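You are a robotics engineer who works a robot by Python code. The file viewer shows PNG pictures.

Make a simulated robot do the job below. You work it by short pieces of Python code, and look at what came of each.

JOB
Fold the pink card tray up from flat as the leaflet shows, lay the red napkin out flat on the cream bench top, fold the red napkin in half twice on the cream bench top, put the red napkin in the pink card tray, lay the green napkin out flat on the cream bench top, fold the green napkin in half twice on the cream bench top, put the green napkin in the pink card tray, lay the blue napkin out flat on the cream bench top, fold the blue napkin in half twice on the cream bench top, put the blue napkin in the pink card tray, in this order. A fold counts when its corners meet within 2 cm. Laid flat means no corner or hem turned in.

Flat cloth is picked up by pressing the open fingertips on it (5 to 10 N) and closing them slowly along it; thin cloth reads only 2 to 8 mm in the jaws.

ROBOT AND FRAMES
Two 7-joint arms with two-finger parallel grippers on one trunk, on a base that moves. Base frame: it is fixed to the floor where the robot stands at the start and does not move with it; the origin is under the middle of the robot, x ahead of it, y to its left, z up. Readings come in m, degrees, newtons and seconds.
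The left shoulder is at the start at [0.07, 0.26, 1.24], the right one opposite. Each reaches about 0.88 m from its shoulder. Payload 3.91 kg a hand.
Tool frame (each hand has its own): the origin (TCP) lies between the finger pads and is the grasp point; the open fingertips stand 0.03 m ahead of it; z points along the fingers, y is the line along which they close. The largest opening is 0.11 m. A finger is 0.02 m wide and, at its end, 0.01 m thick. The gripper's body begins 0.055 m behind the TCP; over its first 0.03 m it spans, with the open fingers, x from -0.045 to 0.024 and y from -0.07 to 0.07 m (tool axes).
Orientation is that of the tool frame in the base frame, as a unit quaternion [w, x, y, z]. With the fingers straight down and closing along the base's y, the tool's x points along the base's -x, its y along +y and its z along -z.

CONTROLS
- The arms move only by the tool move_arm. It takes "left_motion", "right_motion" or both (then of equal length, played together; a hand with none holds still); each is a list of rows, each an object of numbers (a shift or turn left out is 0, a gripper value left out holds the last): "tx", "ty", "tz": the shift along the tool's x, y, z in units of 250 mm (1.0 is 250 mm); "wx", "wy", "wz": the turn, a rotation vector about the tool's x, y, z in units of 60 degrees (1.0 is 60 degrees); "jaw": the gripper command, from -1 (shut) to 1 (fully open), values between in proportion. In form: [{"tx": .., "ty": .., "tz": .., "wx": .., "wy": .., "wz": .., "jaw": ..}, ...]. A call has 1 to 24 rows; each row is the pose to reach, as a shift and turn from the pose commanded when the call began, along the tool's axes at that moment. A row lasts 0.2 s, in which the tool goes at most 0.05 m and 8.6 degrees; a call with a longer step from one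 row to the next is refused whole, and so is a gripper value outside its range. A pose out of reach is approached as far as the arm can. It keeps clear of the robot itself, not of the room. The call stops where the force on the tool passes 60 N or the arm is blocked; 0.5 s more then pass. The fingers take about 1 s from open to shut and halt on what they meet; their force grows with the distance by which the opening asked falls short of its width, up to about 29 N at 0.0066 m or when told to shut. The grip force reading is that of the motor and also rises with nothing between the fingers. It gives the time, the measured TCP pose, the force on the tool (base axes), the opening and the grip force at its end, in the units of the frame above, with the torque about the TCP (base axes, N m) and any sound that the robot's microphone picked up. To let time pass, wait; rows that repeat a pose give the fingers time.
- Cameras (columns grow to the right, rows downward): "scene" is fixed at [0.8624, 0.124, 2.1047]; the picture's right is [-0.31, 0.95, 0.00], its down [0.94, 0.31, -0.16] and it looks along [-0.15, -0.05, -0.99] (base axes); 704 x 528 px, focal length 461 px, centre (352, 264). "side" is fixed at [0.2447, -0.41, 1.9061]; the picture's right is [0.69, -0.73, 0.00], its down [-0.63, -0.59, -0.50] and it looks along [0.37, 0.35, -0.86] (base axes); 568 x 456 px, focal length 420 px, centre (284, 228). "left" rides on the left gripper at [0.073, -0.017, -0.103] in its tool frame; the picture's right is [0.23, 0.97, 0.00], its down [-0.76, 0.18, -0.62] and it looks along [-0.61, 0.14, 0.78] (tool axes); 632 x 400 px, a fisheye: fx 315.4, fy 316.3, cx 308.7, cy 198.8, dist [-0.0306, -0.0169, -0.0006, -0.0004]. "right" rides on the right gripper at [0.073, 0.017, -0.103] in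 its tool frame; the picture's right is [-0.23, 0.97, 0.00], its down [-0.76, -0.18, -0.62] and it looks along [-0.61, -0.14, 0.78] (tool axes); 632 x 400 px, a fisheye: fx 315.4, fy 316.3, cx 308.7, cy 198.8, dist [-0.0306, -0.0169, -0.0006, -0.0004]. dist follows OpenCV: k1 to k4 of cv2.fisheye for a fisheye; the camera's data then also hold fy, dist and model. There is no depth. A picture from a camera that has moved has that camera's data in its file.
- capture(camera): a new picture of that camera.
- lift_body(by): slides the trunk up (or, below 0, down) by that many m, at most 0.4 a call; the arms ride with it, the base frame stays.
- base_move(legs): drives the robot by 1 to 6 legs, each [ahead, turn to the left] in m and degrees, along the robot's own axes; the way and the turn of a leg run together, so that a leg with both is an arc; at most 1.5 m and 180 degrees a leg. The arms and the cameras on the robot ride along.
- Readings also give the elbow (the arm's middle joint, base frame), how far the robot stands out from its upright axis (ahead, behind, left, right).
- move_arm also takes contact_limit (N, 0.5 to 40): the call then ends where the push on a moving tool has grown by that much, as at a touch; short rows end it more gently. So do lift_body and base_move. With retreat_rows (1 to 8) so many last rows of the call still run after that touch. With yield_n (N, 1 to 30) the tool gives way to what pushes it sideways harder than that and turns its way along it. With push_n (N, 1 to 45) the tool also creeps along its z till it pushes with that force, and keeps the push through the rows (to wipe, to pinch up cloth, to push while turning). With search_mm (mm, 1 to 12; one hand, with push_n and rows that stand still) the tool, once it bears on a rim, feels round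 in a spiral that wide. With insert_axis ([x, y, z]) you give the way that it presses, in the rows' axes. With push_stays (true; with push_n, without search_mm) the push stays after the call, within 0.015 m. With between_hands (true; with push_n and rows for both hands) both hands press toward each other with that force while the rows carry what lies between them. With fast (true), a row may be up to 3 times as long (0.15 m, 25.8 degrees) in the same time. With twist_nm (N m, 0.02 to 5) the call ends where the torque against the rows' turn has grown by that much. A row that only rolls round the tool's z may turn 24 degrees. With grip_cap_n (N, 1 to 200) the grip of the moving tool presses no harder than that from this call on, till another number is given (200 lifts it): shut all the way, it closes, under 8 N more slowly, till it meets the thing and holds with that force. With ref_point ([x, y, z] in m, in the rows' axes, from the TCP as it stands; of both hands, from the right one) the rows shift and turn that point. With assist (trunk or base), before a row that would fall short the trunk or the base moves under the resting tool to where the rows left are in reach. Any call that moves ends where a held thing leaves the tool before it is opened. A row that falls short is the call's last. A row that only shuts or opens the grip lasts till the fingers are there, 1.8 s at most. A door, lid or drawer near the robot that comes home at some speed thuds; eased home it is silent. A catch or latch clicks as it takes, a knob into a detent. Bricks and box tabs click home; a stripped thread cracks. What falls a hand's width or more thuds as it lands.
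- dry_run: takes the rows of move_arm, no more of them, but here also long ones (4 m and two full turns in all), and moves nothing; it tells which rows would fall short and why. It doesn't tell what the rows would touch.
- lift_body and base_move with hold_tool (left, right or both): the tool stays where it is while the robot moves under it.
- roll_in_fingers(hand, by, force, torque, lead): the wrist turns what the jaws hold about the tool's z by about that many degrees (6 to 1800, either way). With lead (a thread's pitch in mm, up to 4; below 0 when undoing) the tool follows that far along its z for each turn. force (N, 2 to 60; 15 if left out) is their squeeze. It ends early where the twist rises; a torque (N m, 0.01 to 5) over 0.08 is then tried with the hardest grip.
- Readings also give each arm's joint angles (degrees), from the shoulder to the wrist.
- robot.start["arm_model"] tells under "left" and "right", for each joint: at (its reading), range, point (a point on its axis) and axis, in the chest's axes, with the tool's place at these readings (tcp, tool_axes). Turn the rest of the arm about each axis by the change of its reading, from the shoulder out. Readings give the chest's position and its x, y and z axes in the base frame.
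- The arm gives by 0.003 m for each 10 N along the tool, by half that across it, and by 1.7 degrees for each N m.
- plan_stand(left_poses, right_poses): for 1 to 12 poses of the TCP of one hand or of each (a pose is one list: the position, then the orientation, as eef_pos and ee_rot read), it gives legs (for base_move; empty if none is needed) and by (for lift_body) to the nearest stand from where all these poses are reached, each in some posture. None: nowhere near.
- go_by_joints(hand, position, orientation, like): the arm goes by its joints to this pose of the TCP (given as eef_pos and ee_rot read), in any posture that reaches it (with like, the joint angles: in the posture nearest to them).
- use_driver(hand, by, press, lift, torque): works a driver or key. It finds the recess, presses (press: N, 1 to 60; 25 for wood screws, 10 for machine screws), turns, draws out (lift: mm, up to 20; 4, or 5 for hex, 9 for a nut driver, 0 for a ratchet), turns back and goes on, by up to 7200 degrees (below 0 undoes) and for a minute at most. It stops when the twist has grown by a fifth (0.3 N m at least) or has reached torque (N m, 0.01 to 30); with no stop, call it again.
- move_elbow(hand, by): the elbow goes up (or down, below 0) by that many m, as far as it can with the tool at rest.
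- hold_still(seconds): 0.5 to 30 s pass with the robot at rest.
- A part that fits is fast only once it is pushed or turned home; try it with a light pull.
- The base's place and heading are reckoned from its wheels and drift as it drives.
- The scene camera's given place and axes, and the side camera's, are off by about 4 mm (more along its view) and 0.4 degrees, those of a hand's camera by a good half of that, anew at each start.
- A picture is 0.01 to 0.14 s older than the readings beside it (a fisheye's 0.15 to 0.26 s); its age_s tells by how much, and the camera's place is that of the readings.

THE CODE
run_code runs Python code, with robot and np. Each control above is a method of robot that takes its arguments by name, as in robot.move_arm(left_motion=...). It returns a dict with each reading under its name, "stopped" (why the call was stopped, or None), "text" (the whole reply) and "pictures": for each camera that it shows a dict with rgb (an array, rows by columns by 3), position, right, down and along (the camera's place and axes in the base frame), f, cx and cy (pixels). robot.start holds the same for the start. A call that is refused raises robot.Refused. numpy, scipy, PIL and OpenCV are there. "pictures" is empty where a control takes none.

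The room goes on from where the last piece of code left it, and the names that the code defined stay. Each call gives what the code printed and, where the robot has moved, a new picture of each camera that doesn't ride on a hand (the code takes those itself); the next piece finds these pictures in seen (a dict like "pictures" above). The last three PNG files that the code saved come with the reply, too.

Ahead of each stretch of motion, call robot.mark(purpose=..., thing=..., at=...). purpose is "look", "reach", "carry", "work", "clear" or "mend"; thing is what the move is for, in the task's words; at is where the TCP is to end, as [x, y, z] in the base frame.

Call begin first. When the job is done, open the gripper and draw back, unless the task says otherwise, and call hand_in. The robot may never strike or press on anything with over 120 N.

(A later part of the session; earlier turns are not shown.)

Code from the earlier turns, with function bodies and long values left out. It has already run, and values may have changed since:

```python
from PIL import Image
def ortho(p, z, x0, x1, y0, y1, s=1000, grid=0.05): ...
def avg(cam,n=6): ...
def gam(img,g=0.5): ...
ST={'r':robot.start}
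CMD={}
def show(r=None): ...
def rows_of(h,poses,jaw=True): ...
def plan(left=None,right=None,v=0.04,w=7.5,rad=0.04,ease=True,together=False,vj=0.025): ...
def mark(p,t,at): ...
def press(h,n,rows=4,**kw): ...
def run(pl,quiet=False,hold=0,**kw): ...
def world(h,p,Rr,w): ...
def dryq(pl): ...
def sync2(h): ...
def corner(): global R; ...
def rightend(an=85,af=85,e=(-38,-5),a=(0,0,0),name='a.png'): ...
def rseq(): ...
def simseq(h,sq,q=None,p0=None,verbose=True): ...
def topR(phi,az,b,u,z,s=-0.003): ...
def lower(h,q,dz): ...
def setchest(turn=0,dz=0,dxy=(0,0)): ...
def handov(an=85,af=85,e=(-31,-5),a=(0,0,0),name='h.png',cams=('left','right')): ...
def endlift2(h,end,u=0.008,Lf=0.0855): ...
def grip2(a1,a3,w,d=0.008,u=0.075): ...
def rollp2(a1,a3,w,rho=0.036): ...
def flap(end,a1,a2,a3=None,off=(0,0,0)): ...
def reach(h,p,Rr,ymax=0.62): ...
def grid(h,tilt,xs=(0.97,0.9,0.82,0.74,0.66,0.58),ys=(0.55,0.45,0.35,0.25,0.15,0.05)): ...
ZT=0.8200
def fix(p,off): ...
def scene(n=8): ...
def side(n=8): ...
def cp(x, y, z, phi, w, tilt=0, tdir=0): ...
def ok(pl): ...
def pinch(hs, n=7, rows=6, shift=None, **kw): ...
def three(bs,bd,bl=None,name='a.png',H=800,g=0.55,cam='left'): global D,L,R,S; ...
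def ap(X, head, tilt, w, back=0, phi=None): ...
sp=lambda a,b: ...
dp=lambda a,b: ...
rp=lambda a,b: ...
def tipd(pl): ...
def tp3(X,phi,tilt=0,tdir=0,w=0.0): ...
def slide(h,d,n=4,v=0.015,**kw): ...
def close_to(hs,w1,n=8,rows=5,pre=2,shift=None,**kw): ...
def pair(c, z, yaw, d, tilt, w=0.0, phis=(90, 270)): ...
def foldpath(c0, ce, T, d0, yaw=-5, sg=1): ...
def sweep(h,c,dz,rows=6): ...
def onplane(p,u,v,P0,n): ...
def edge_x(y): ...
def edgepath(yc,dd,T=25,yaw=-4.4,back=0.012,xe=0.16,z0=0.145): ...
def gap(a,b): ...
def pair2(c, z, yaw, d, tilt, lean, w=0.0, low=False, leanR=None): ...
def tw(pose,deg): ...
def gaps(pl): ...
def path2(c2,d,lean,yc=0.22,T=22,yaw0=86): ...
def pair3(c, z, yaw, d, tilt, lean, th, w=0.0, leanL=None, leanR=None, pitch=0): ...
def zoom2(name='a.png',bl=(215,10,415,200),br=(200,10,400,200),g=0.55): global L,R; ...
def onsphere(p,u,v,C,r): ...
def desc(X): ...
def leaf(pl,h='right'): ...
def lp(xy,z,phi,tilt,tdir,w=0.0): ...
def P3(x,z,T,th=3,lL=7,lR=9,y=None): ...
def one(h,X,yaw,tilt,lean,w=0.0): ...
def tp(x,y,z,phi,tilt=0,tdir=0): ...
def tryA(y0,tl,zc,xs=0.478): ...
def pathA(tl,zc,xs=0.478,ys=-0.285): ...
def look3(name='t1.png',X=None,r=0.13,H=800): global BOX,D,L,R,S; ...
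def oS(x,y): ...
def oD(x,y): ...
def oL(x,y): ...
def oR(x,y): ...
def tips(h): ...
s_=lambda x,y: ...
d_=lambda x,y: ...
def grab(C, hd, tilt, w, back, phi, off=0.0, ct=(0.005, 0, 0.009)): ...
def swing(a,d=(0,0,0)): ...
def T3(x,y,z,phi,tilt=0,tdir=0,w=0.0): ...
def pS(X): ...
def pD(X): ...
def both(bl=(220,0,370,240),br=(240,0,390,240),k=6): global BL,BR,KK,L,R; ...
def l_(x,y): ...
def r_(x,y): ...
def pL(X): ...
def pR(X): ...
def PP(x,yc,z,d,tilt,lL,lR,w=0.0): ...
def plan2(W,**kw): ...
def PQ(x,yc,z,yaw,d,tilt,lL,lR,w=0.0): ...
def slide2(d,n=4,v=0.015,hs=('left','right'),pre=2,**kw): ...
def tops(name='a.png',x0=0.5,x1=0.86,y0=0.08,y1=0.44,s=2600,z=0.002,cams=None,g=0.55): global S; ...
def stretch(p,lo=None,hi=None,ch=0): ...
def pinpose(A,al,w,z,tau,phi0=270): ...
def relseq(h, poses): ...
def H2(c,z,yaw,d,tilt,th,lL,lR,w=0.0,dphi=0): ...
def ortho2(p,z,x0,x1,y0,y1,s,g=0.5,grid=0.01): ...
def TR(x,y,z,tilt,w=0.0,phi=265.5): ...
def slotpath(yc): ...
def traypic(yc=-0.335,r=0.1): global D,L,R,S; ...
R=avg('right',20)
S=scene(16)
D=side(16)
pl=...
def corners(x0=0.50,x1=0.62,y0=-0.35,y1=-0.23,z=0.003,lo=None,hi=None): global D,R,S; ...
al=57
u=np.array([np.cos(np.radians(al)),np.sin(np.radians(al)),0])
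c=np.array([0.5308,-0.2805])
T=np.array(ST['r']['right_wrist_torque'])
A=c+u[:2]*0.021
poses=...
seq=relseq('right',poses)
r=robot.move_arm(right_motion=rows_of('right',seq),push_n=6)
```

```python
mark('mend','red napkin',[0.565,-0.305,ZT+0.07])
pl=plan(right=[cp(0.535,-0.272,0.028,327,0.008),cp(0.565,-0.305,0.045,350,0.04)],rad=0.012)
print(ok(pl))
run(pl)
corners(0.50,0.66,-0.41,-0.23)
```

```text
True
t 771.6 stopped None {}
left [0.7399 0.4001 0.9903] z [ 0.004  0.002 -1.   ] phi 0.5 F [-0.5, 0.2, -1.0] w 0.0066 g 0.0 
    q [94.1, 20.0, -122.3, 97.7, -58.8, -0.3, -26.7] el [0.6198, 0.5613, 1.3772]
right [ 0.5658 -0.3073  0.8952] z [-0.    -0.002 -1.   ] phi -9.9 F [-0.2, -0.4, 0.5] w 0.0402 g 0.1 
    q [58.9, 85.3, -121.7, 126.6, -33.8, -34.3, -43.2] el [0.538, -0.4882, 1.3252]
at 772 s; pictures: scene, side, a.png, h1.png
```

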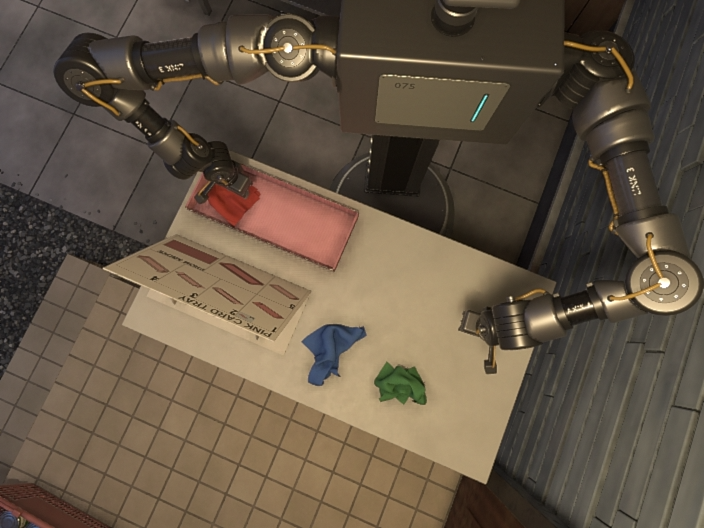

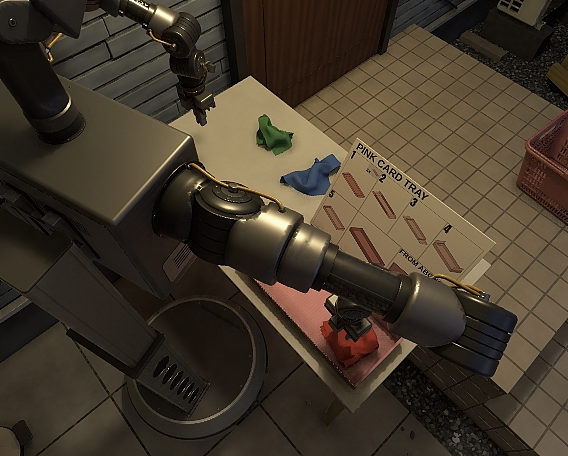

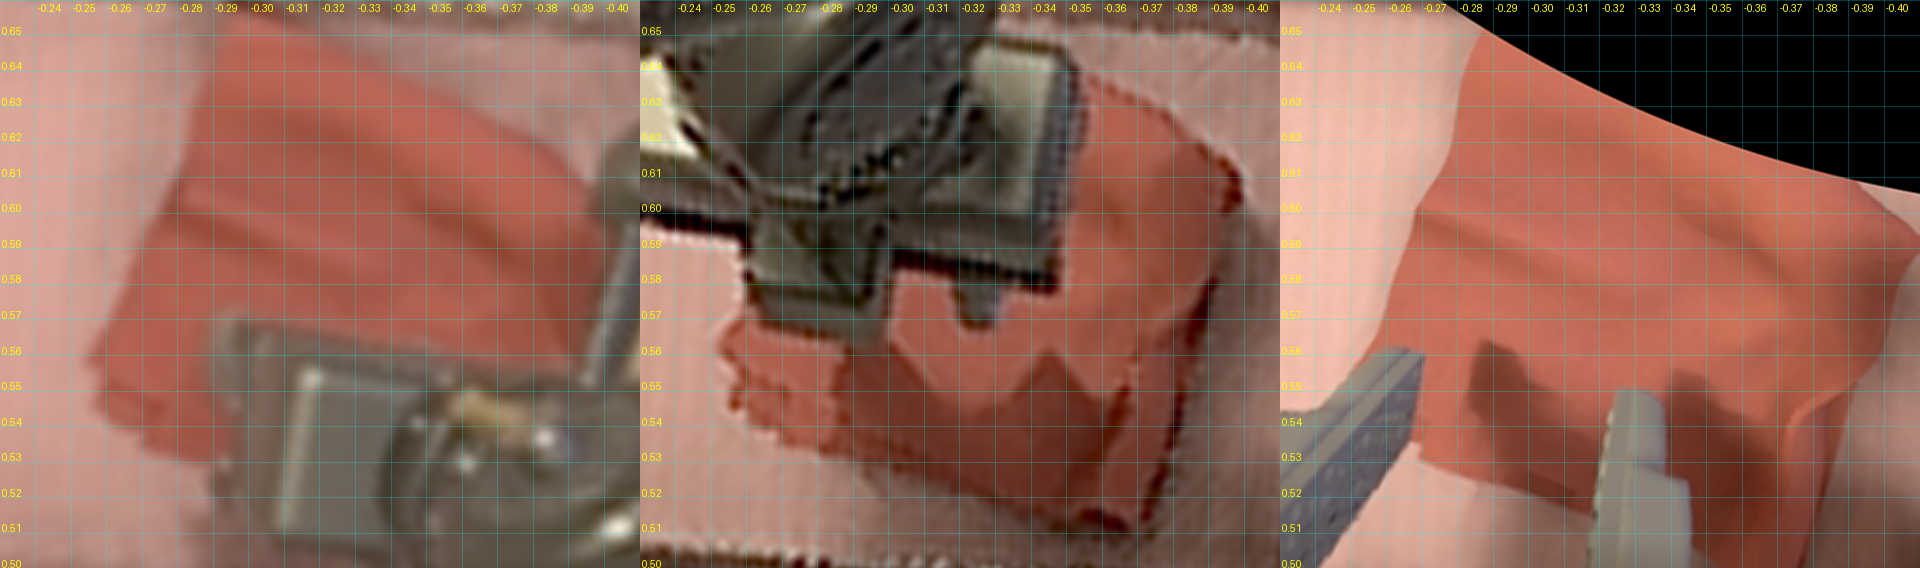

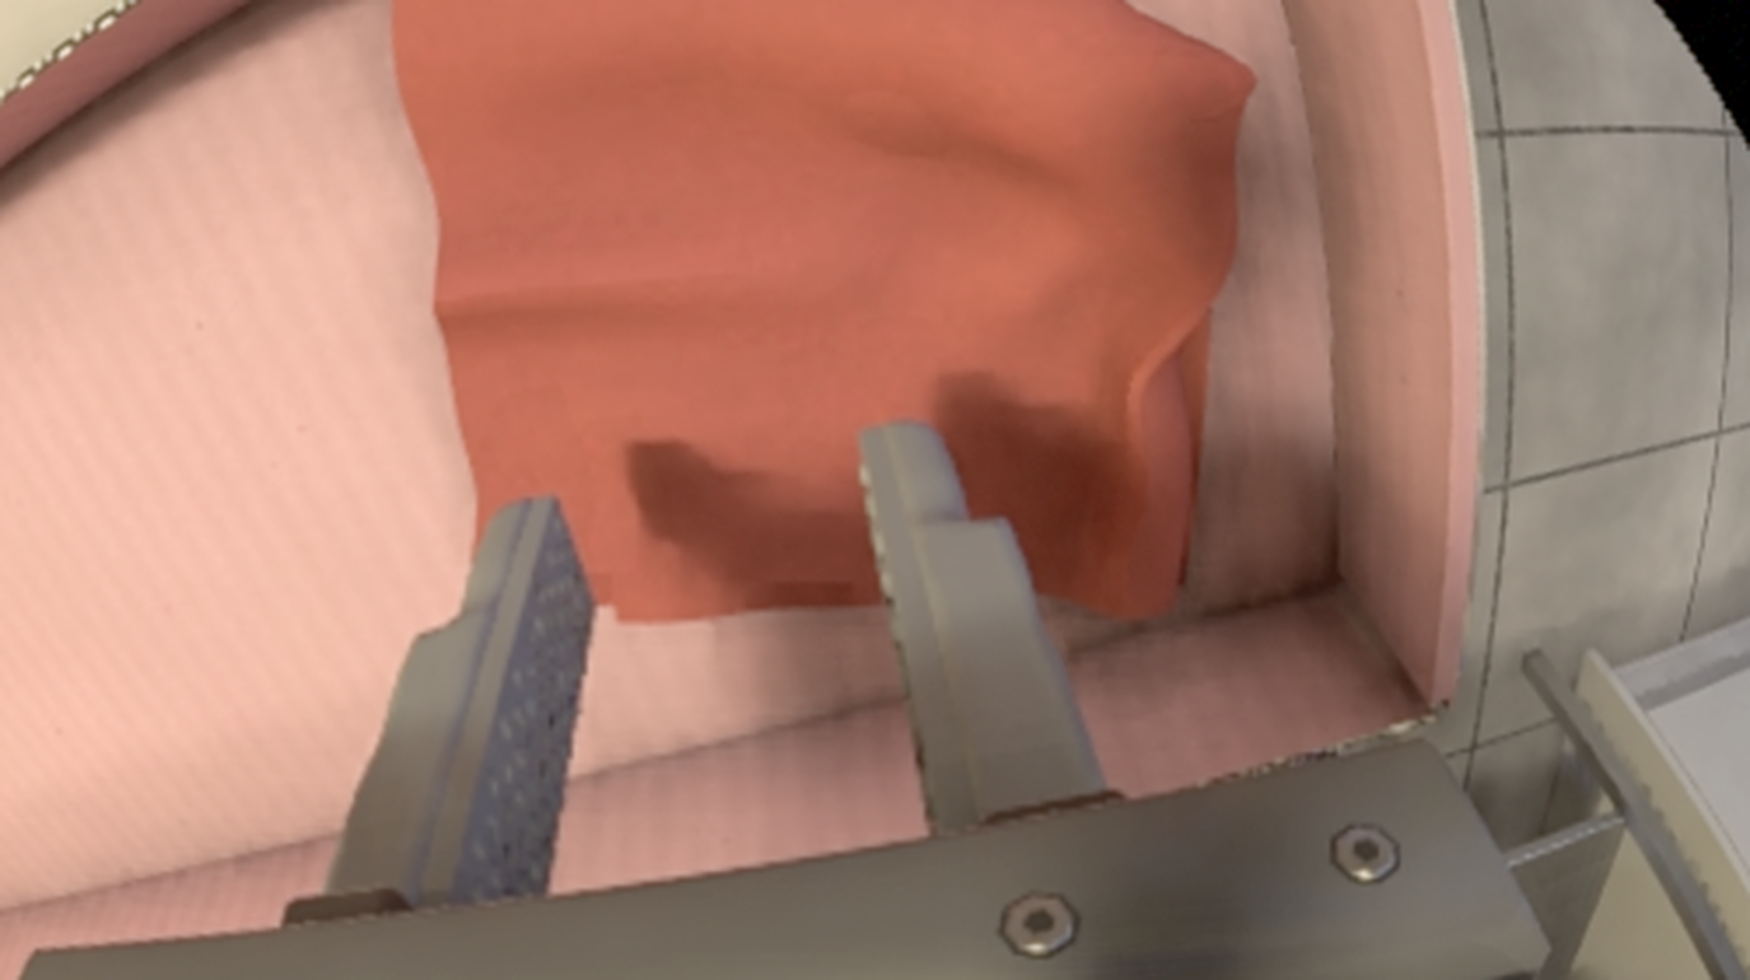

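```python
A=np.array([0.533,-0.274]);al=-97
mark('mend','red napkin',[0.529,-0.309,ZT+0.05])
pl=plan(right=[pinpose(A,al,0.055,0.018,0.6,450)])
print(ok(pl))
run(pl)
corners(0.49,0.61,-0.39,-0.23)
```

```text
True
t 772.8 stopped None {}
left [0.7399 0.4003 0.9903] z [ 0.004  0.002 -1.   ] phi 0.5 F [-0.1, -0.1, 0.3] w 0.0066 g 0.0 
    q [94.1, 20.0, -122.3, 97.6, -58.8, -0.3, -26.7] el [0.6198, 0.5613, 1.3772]
right [ 0.5294 -0.312   0.8665] z [ 0.001 -0.012 -1.   ] phi -7.2 F [-0.2, 0.2, -0.5] w 0.0556 g 0.1 
    q [50.7, 83.3, -125.7, 124.9, -19.6, -38.2, -53.0] el [0.5411, -0.4839, 1.3126]
at 773 s; pictures: scene, side, a.png, h1.png
```

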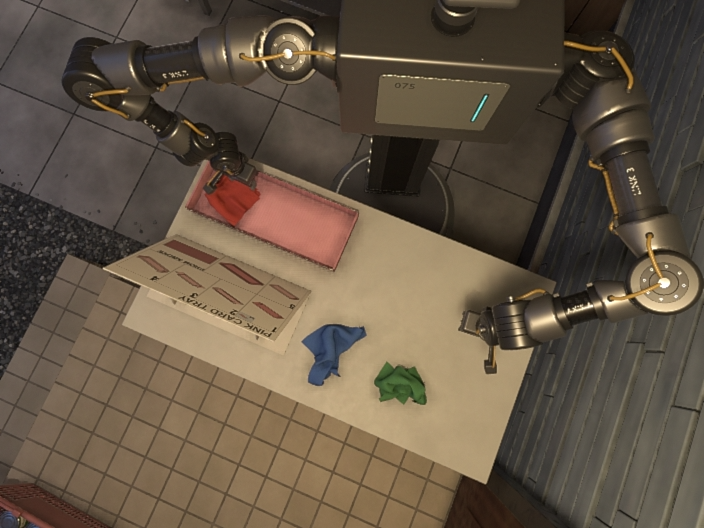

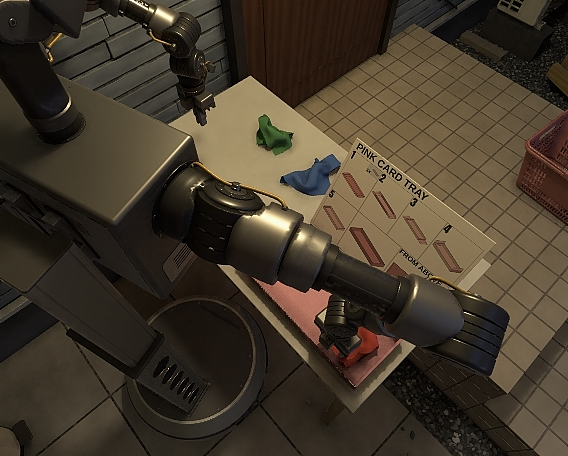

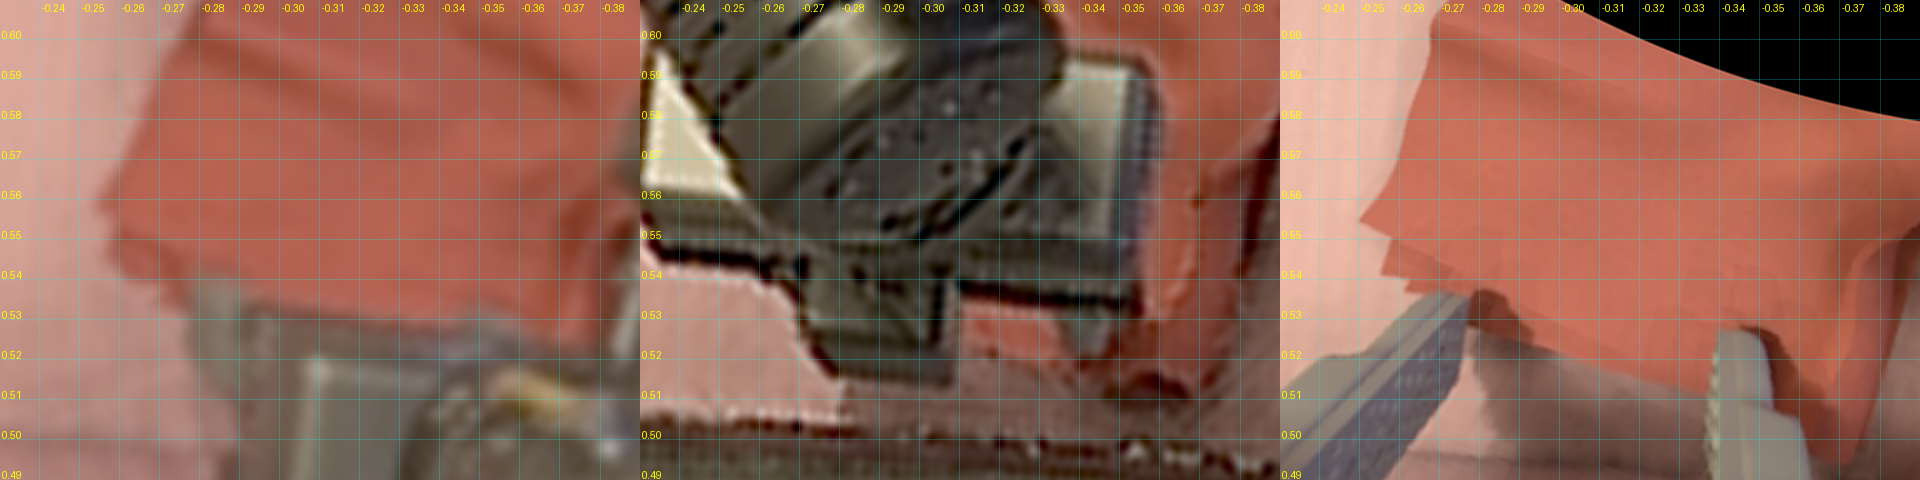

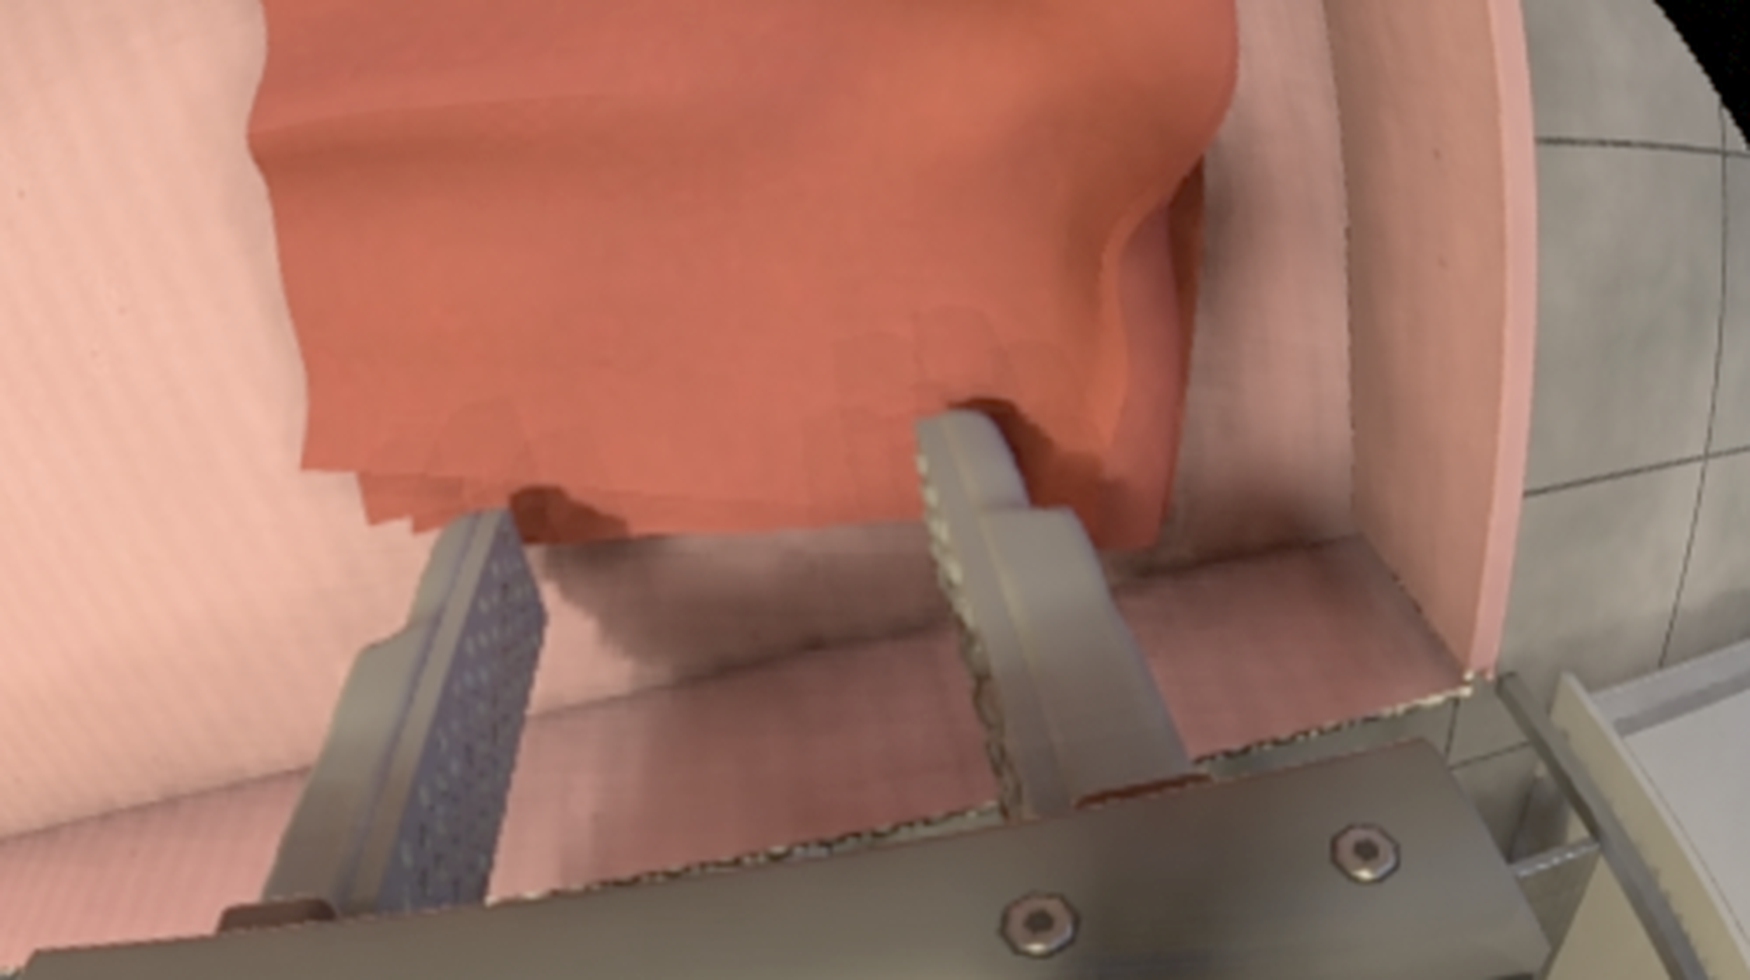

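```python
A=np.array([0.529,-0.2715])
mark('mend','red napkin',[0.524,-0.315,ZT+0.034])
run(plan(right=[pinpose(A,al,0.055,0.008,0.3,450)]),quiet=True)
press('right',7,4)
print(ST['r']['right_wrist_torque'],ST['r']['right_wrist_force'] if 'right_wrist_force' in ST['r'] else '',tips('right'));show()
corners(0.49,0.61,-0.39,-0.23)
```

```text
>> stops so far: 2, the hardest at 84 N
[-0.14, -0.01, 0.04]  [ 0.5246 -0.3079  0.8245]
t 774.7 stopped None {}
left [0.7396 0.4006 0.9901] z [ 0.004  0.    -1.   ] phi 0.5 F [1.4, 0.4, 0.3] w 0.0066 g 0.0 
    q [94.1, 20.0, -122.3, 97.6, -58.8, -0.3, -26.7] el [0.6198, 0.5613, 1.3772]
right [ 0.5247 -0.3077  0.8545] z [-0.002 -0.006 -1.   ] phi -6.8 F [1.2, 0.1, 6.5] w 0.0552 g 0.1 
    q [48.5, 81.3, -126.3, 123.1, -16.1, -38.2, -54.4] el [0.5465, -0.4784, 1.3009]
at 775 s; pictures: scene, side, a.png, h1.png
```

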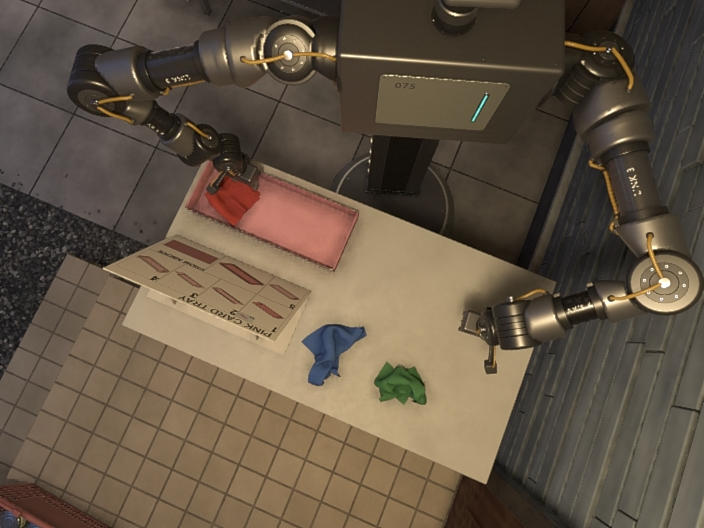

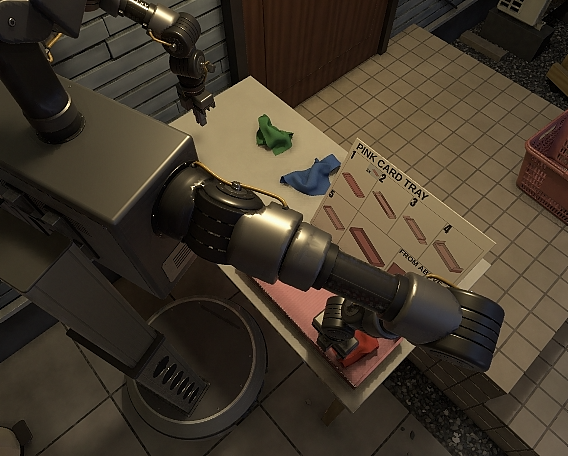

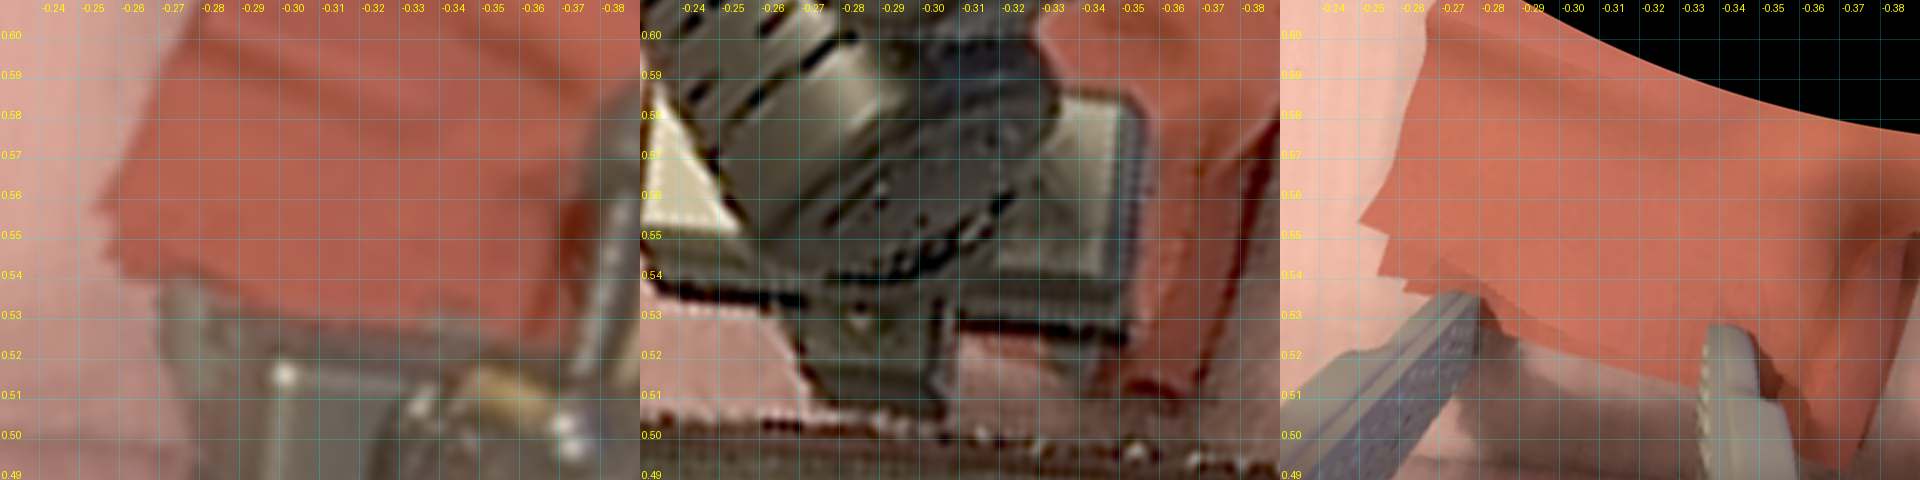

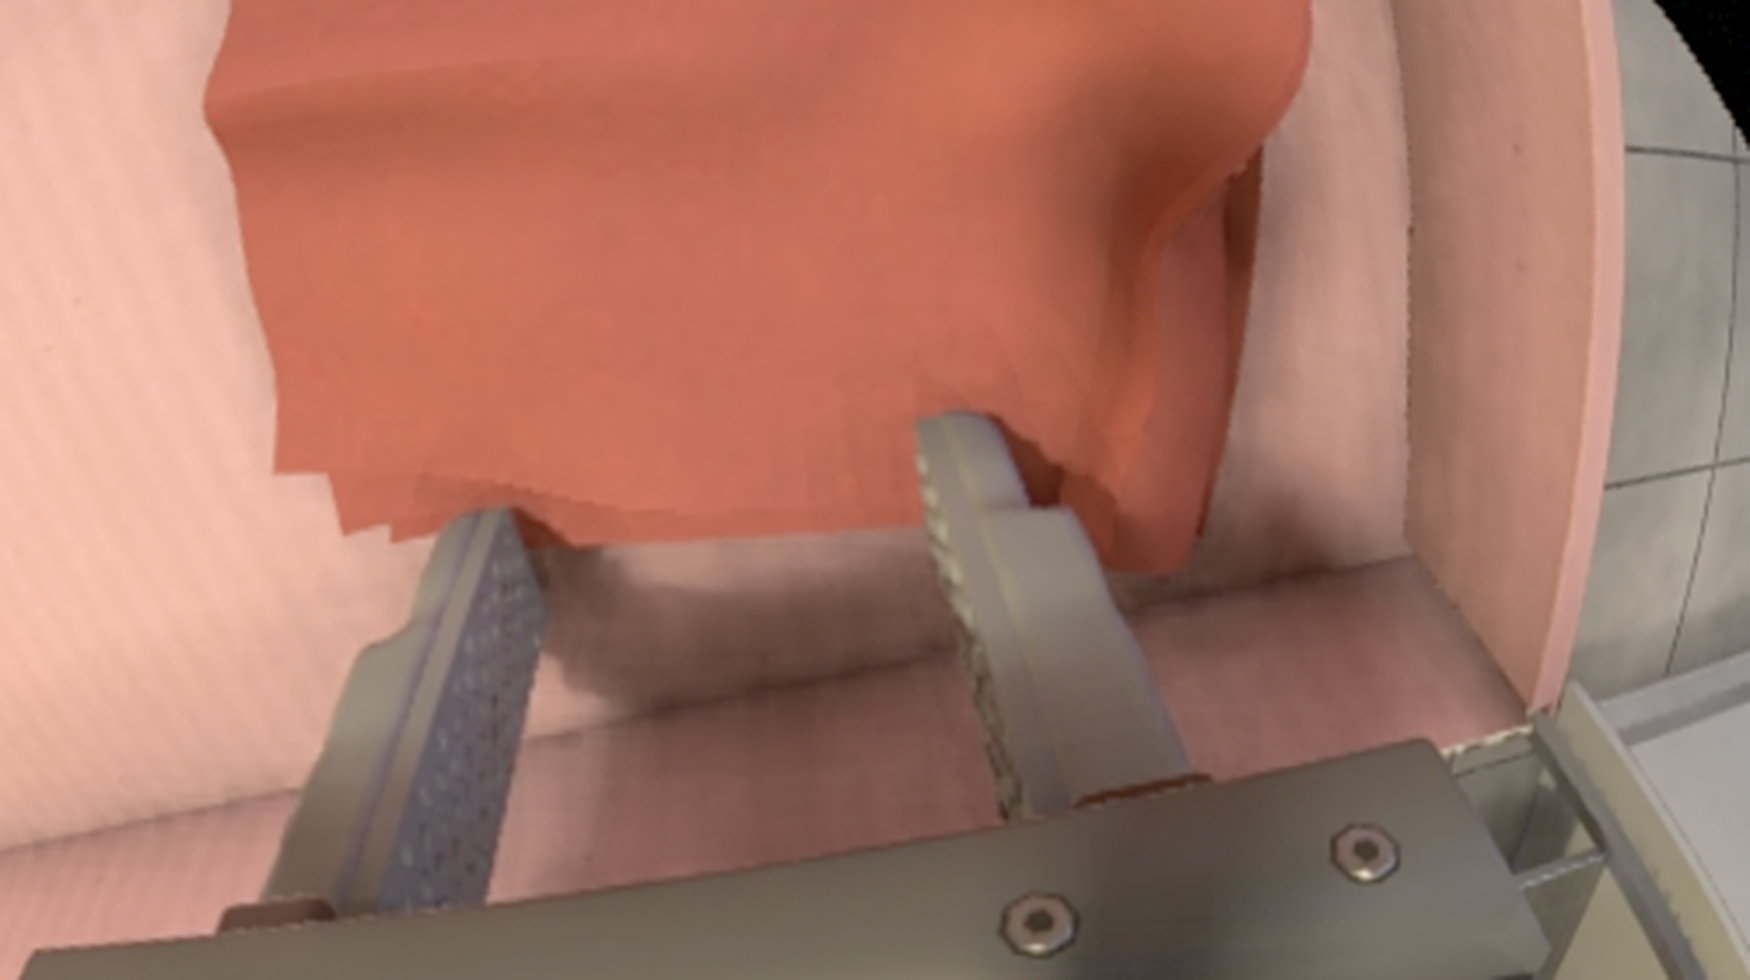

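```python
poses=[pinpose(A,al,0.055,0.002,0.3,450)]+[pinpose(A,al,0.055,0.002,1.1,450)]*2+[pinpose(A,al,0.055+0.016*k/5,0.002,1.1,450) for k in range(1,6)]
seq=relseq('right',poses)
r=robot.move_arm(right_motion=rows_of('right',seq),push_n=7);ST['r']=r;CMD['right'][2]=0.071;sync2('right')
show();print(r['right_wrist_torque'],tips('right'))
corners(0.49,0.61,-0.39,-0.23)
```

```text
t 776.6 stopped None {}
left [0.7402 0.4003 0.9907] z [ 0.004  0.    -1.   ] phi 0.5 F [-0.5, -1.0, 0.5] w 0.0066 g 0.0 
    q [94.1, 20.0, -122.3, 97.6, -58.8, -0.3, -26.7] el [0.6198, 0.5613, 1.3772]
right [ 0.5248 -0.3137  0.8546] z [ 0.001 -0.012 -1.   ] phi -7.0 F [0.5, 1.1, 10.9] w 0.0708 g 0.0 
    q [48.1, 81.8, -126.2, 122.6, -15.8, -37.7, -55.0] el [0.5467, -0.4781, 1.3042]
[0.09, -0.15, -0.02] [ 0.5248 -0.3141  0.8246]
at 777 s; pictures: scene, side, a.png, h1.png
```

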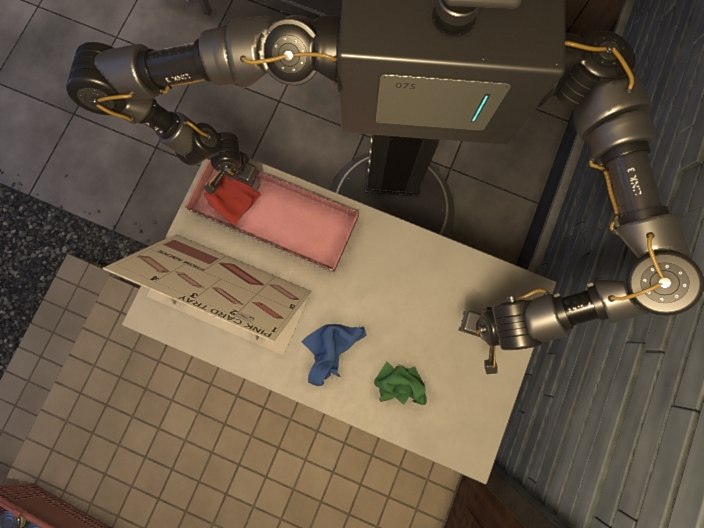

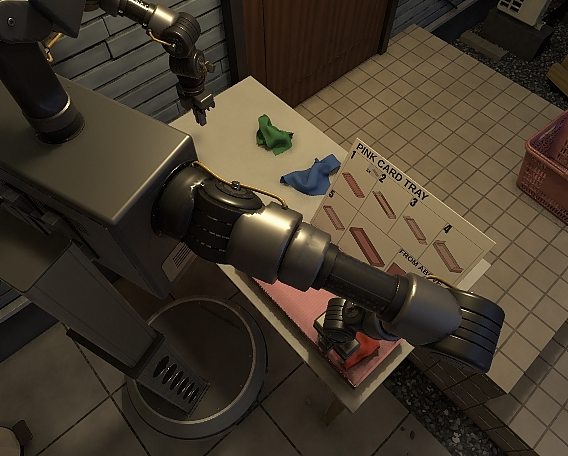

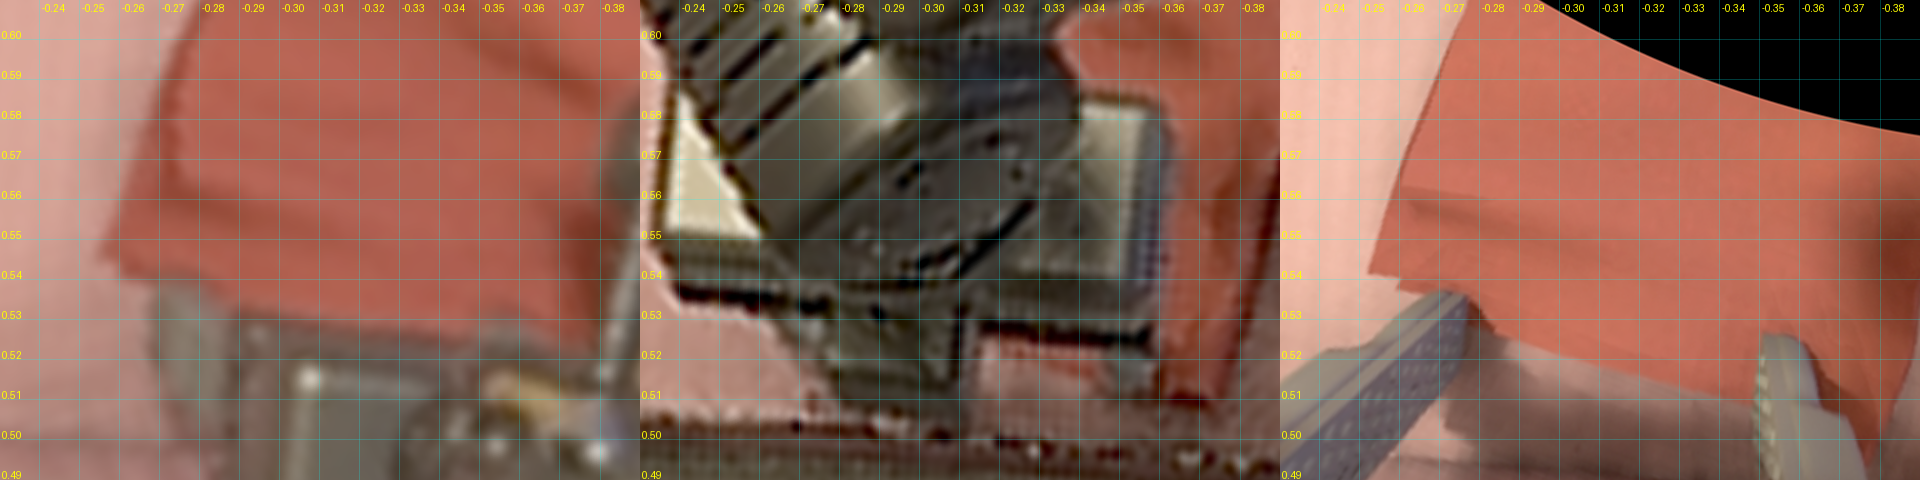

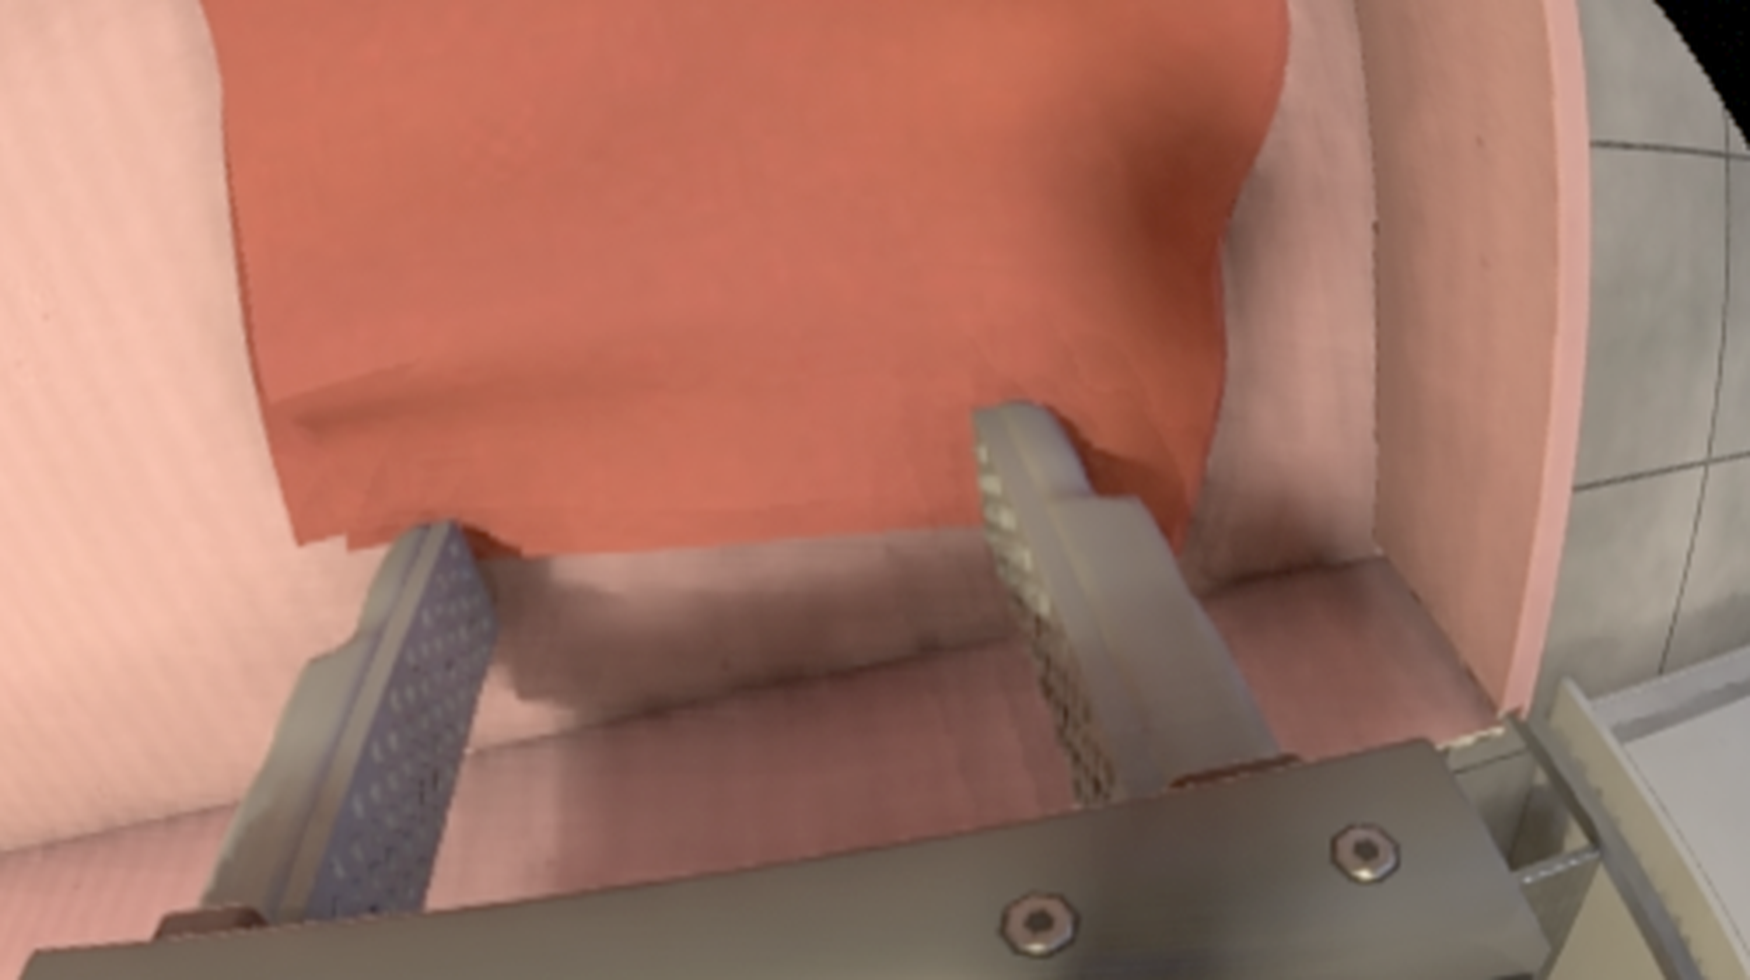

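```python
R=avg('right',16)
def enh(p,box,s=8,name='h1.png',sig=6,k=5):
    from scipy.ndimage import gaussian_filter
    g=p['rgb'].astype(float)[box[1]:box[3],box[0]:box[2]]
    l=np.log(g.sum(2)+10);d=gaussian_filter(l,0.6)-gaussian_filter(l,sig)
    o=np.clip(128+k*255*d,0,255).astype(np.uint8)
    a=Image.fromarray(o).resize((o.shape[1]*s,o.shape[0]*s),Image.BICUBIC).convert('RGB')
    b=Image.fromarray(gam(p['rgb'],0.6)).crop(box).resize(a.size,Image.BICUBIC)
    im=Image.new('RGB',(a.width*2,a.height));im.paste(b,(0,0));im.paste(a,(a.width,0));im.save(name)
enh(R,(160,70,280,180))
def eo(p,x0,x1,y0,y1,z=0.003,s=9000,k=6,sig=5):
    from scipy.ndimage import gaussian_filter
    l=np.log(p['rgb'].astype(float).sum(2)+10);d=gaussian_filter(l,0.6)-gaussian_filter(l,sig)
    q=dict(p);q['rgb']=np.dstack([np.clip(128+k*255*d,0,255)]*3).astype(np.uint8)
    a=ortho(q,ZT+z,x0,x1,y0,y1,s,0.01);b=ortho2(p,z,x0,x1,y0,y1,s,0.6,0.01)
    im=Image.new('RGB',(a.width*2,a.height));im.paste(b,(0,0));im.paste(a,(a.width,0));return im
eo(R,0.51,0.59,-0.32,-0.24).save('a.png')
```

```text
at 777 s; pictures: h1.png, a.png
```

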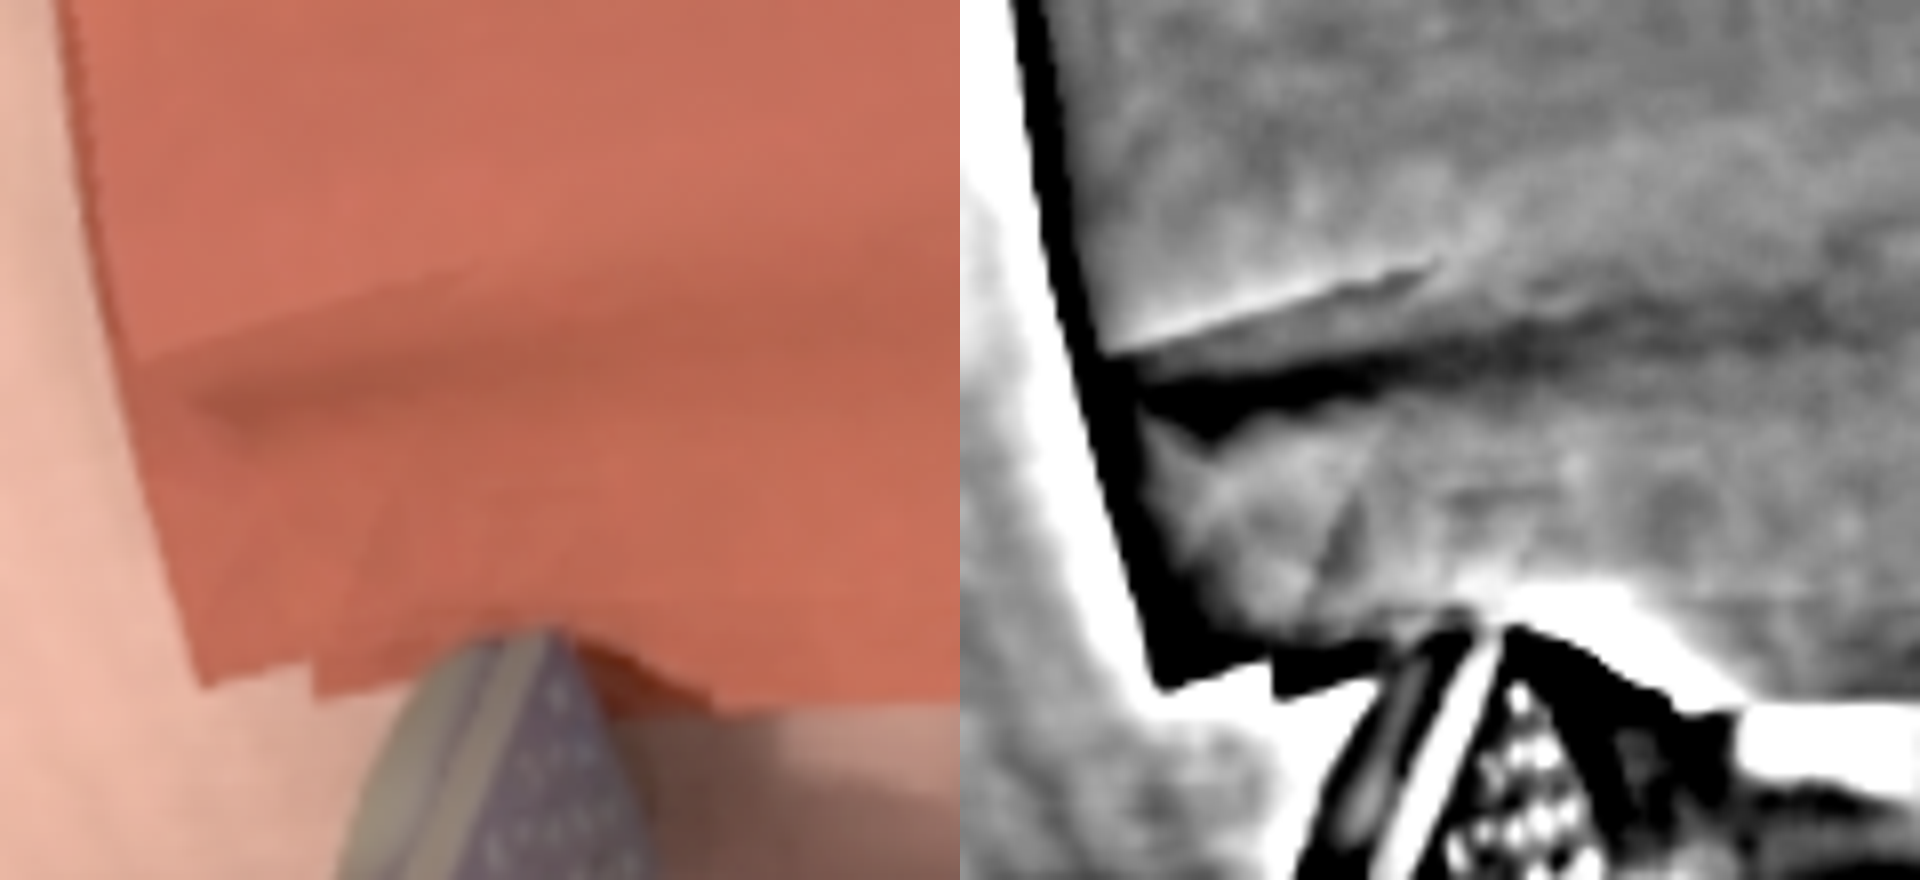

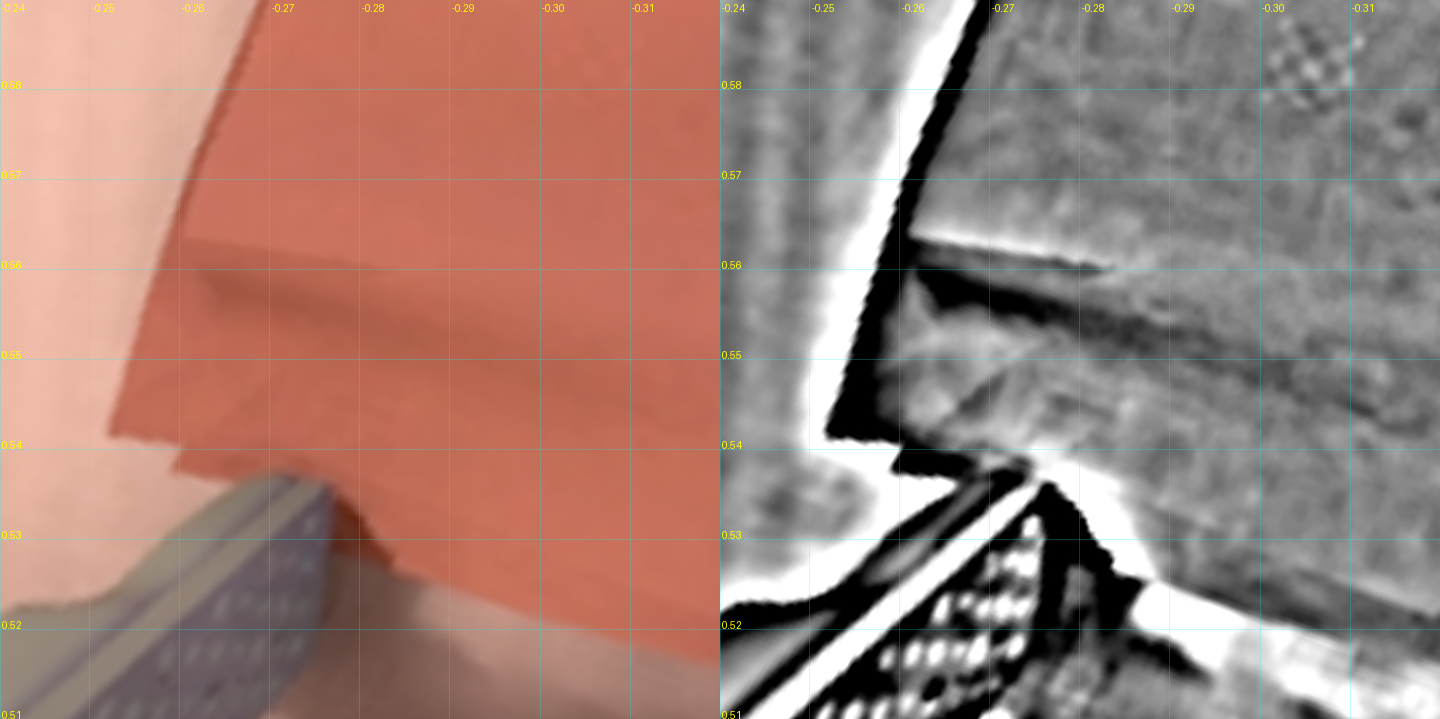

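```python
mark('clear','red napkin',[0.575,-0.325,ZT+0.09])
pl=plan(right=[cp(0.525,-0.314,0.03,353,0.071),cp(0.572,-0.322,0.06,353,0.075)],rad=0.015)
print(ok(pl))
run(pl)
corners(0.49,0.67,-0.41,-0.23)
eo(R,0.51,0.59,-0.32,-0.24).save('b.png')
```

```text
True
t 778.5 stopped None {}
left [0.7391 0.3992 0.9909] z [ 0.004  0.002 -1.   ] phi 0.5 F [-1.0, -0.5, 0.3] w 0.0066 g 0.0 
    q [94.1, 20.0, -122.3, 97.6, -58.8, -0.3, -26.7] el [0.6198, 0.5613, 1.3772]
right [ 0.5709 -0.3243  0.911 ] z [-0.004 -0.006 -1.   ] phi -6.8 F [0.0, -0.7, -0.4] w 0.0753 g 0.0 
    q [58.2, 89.5, -116.6, 127.0, -38.2, -31.2, -47.4] el [0.5182, -0.491, 1.3411]
at 778 s; pictures: scene, side, a.png, h1.png, b.png
```

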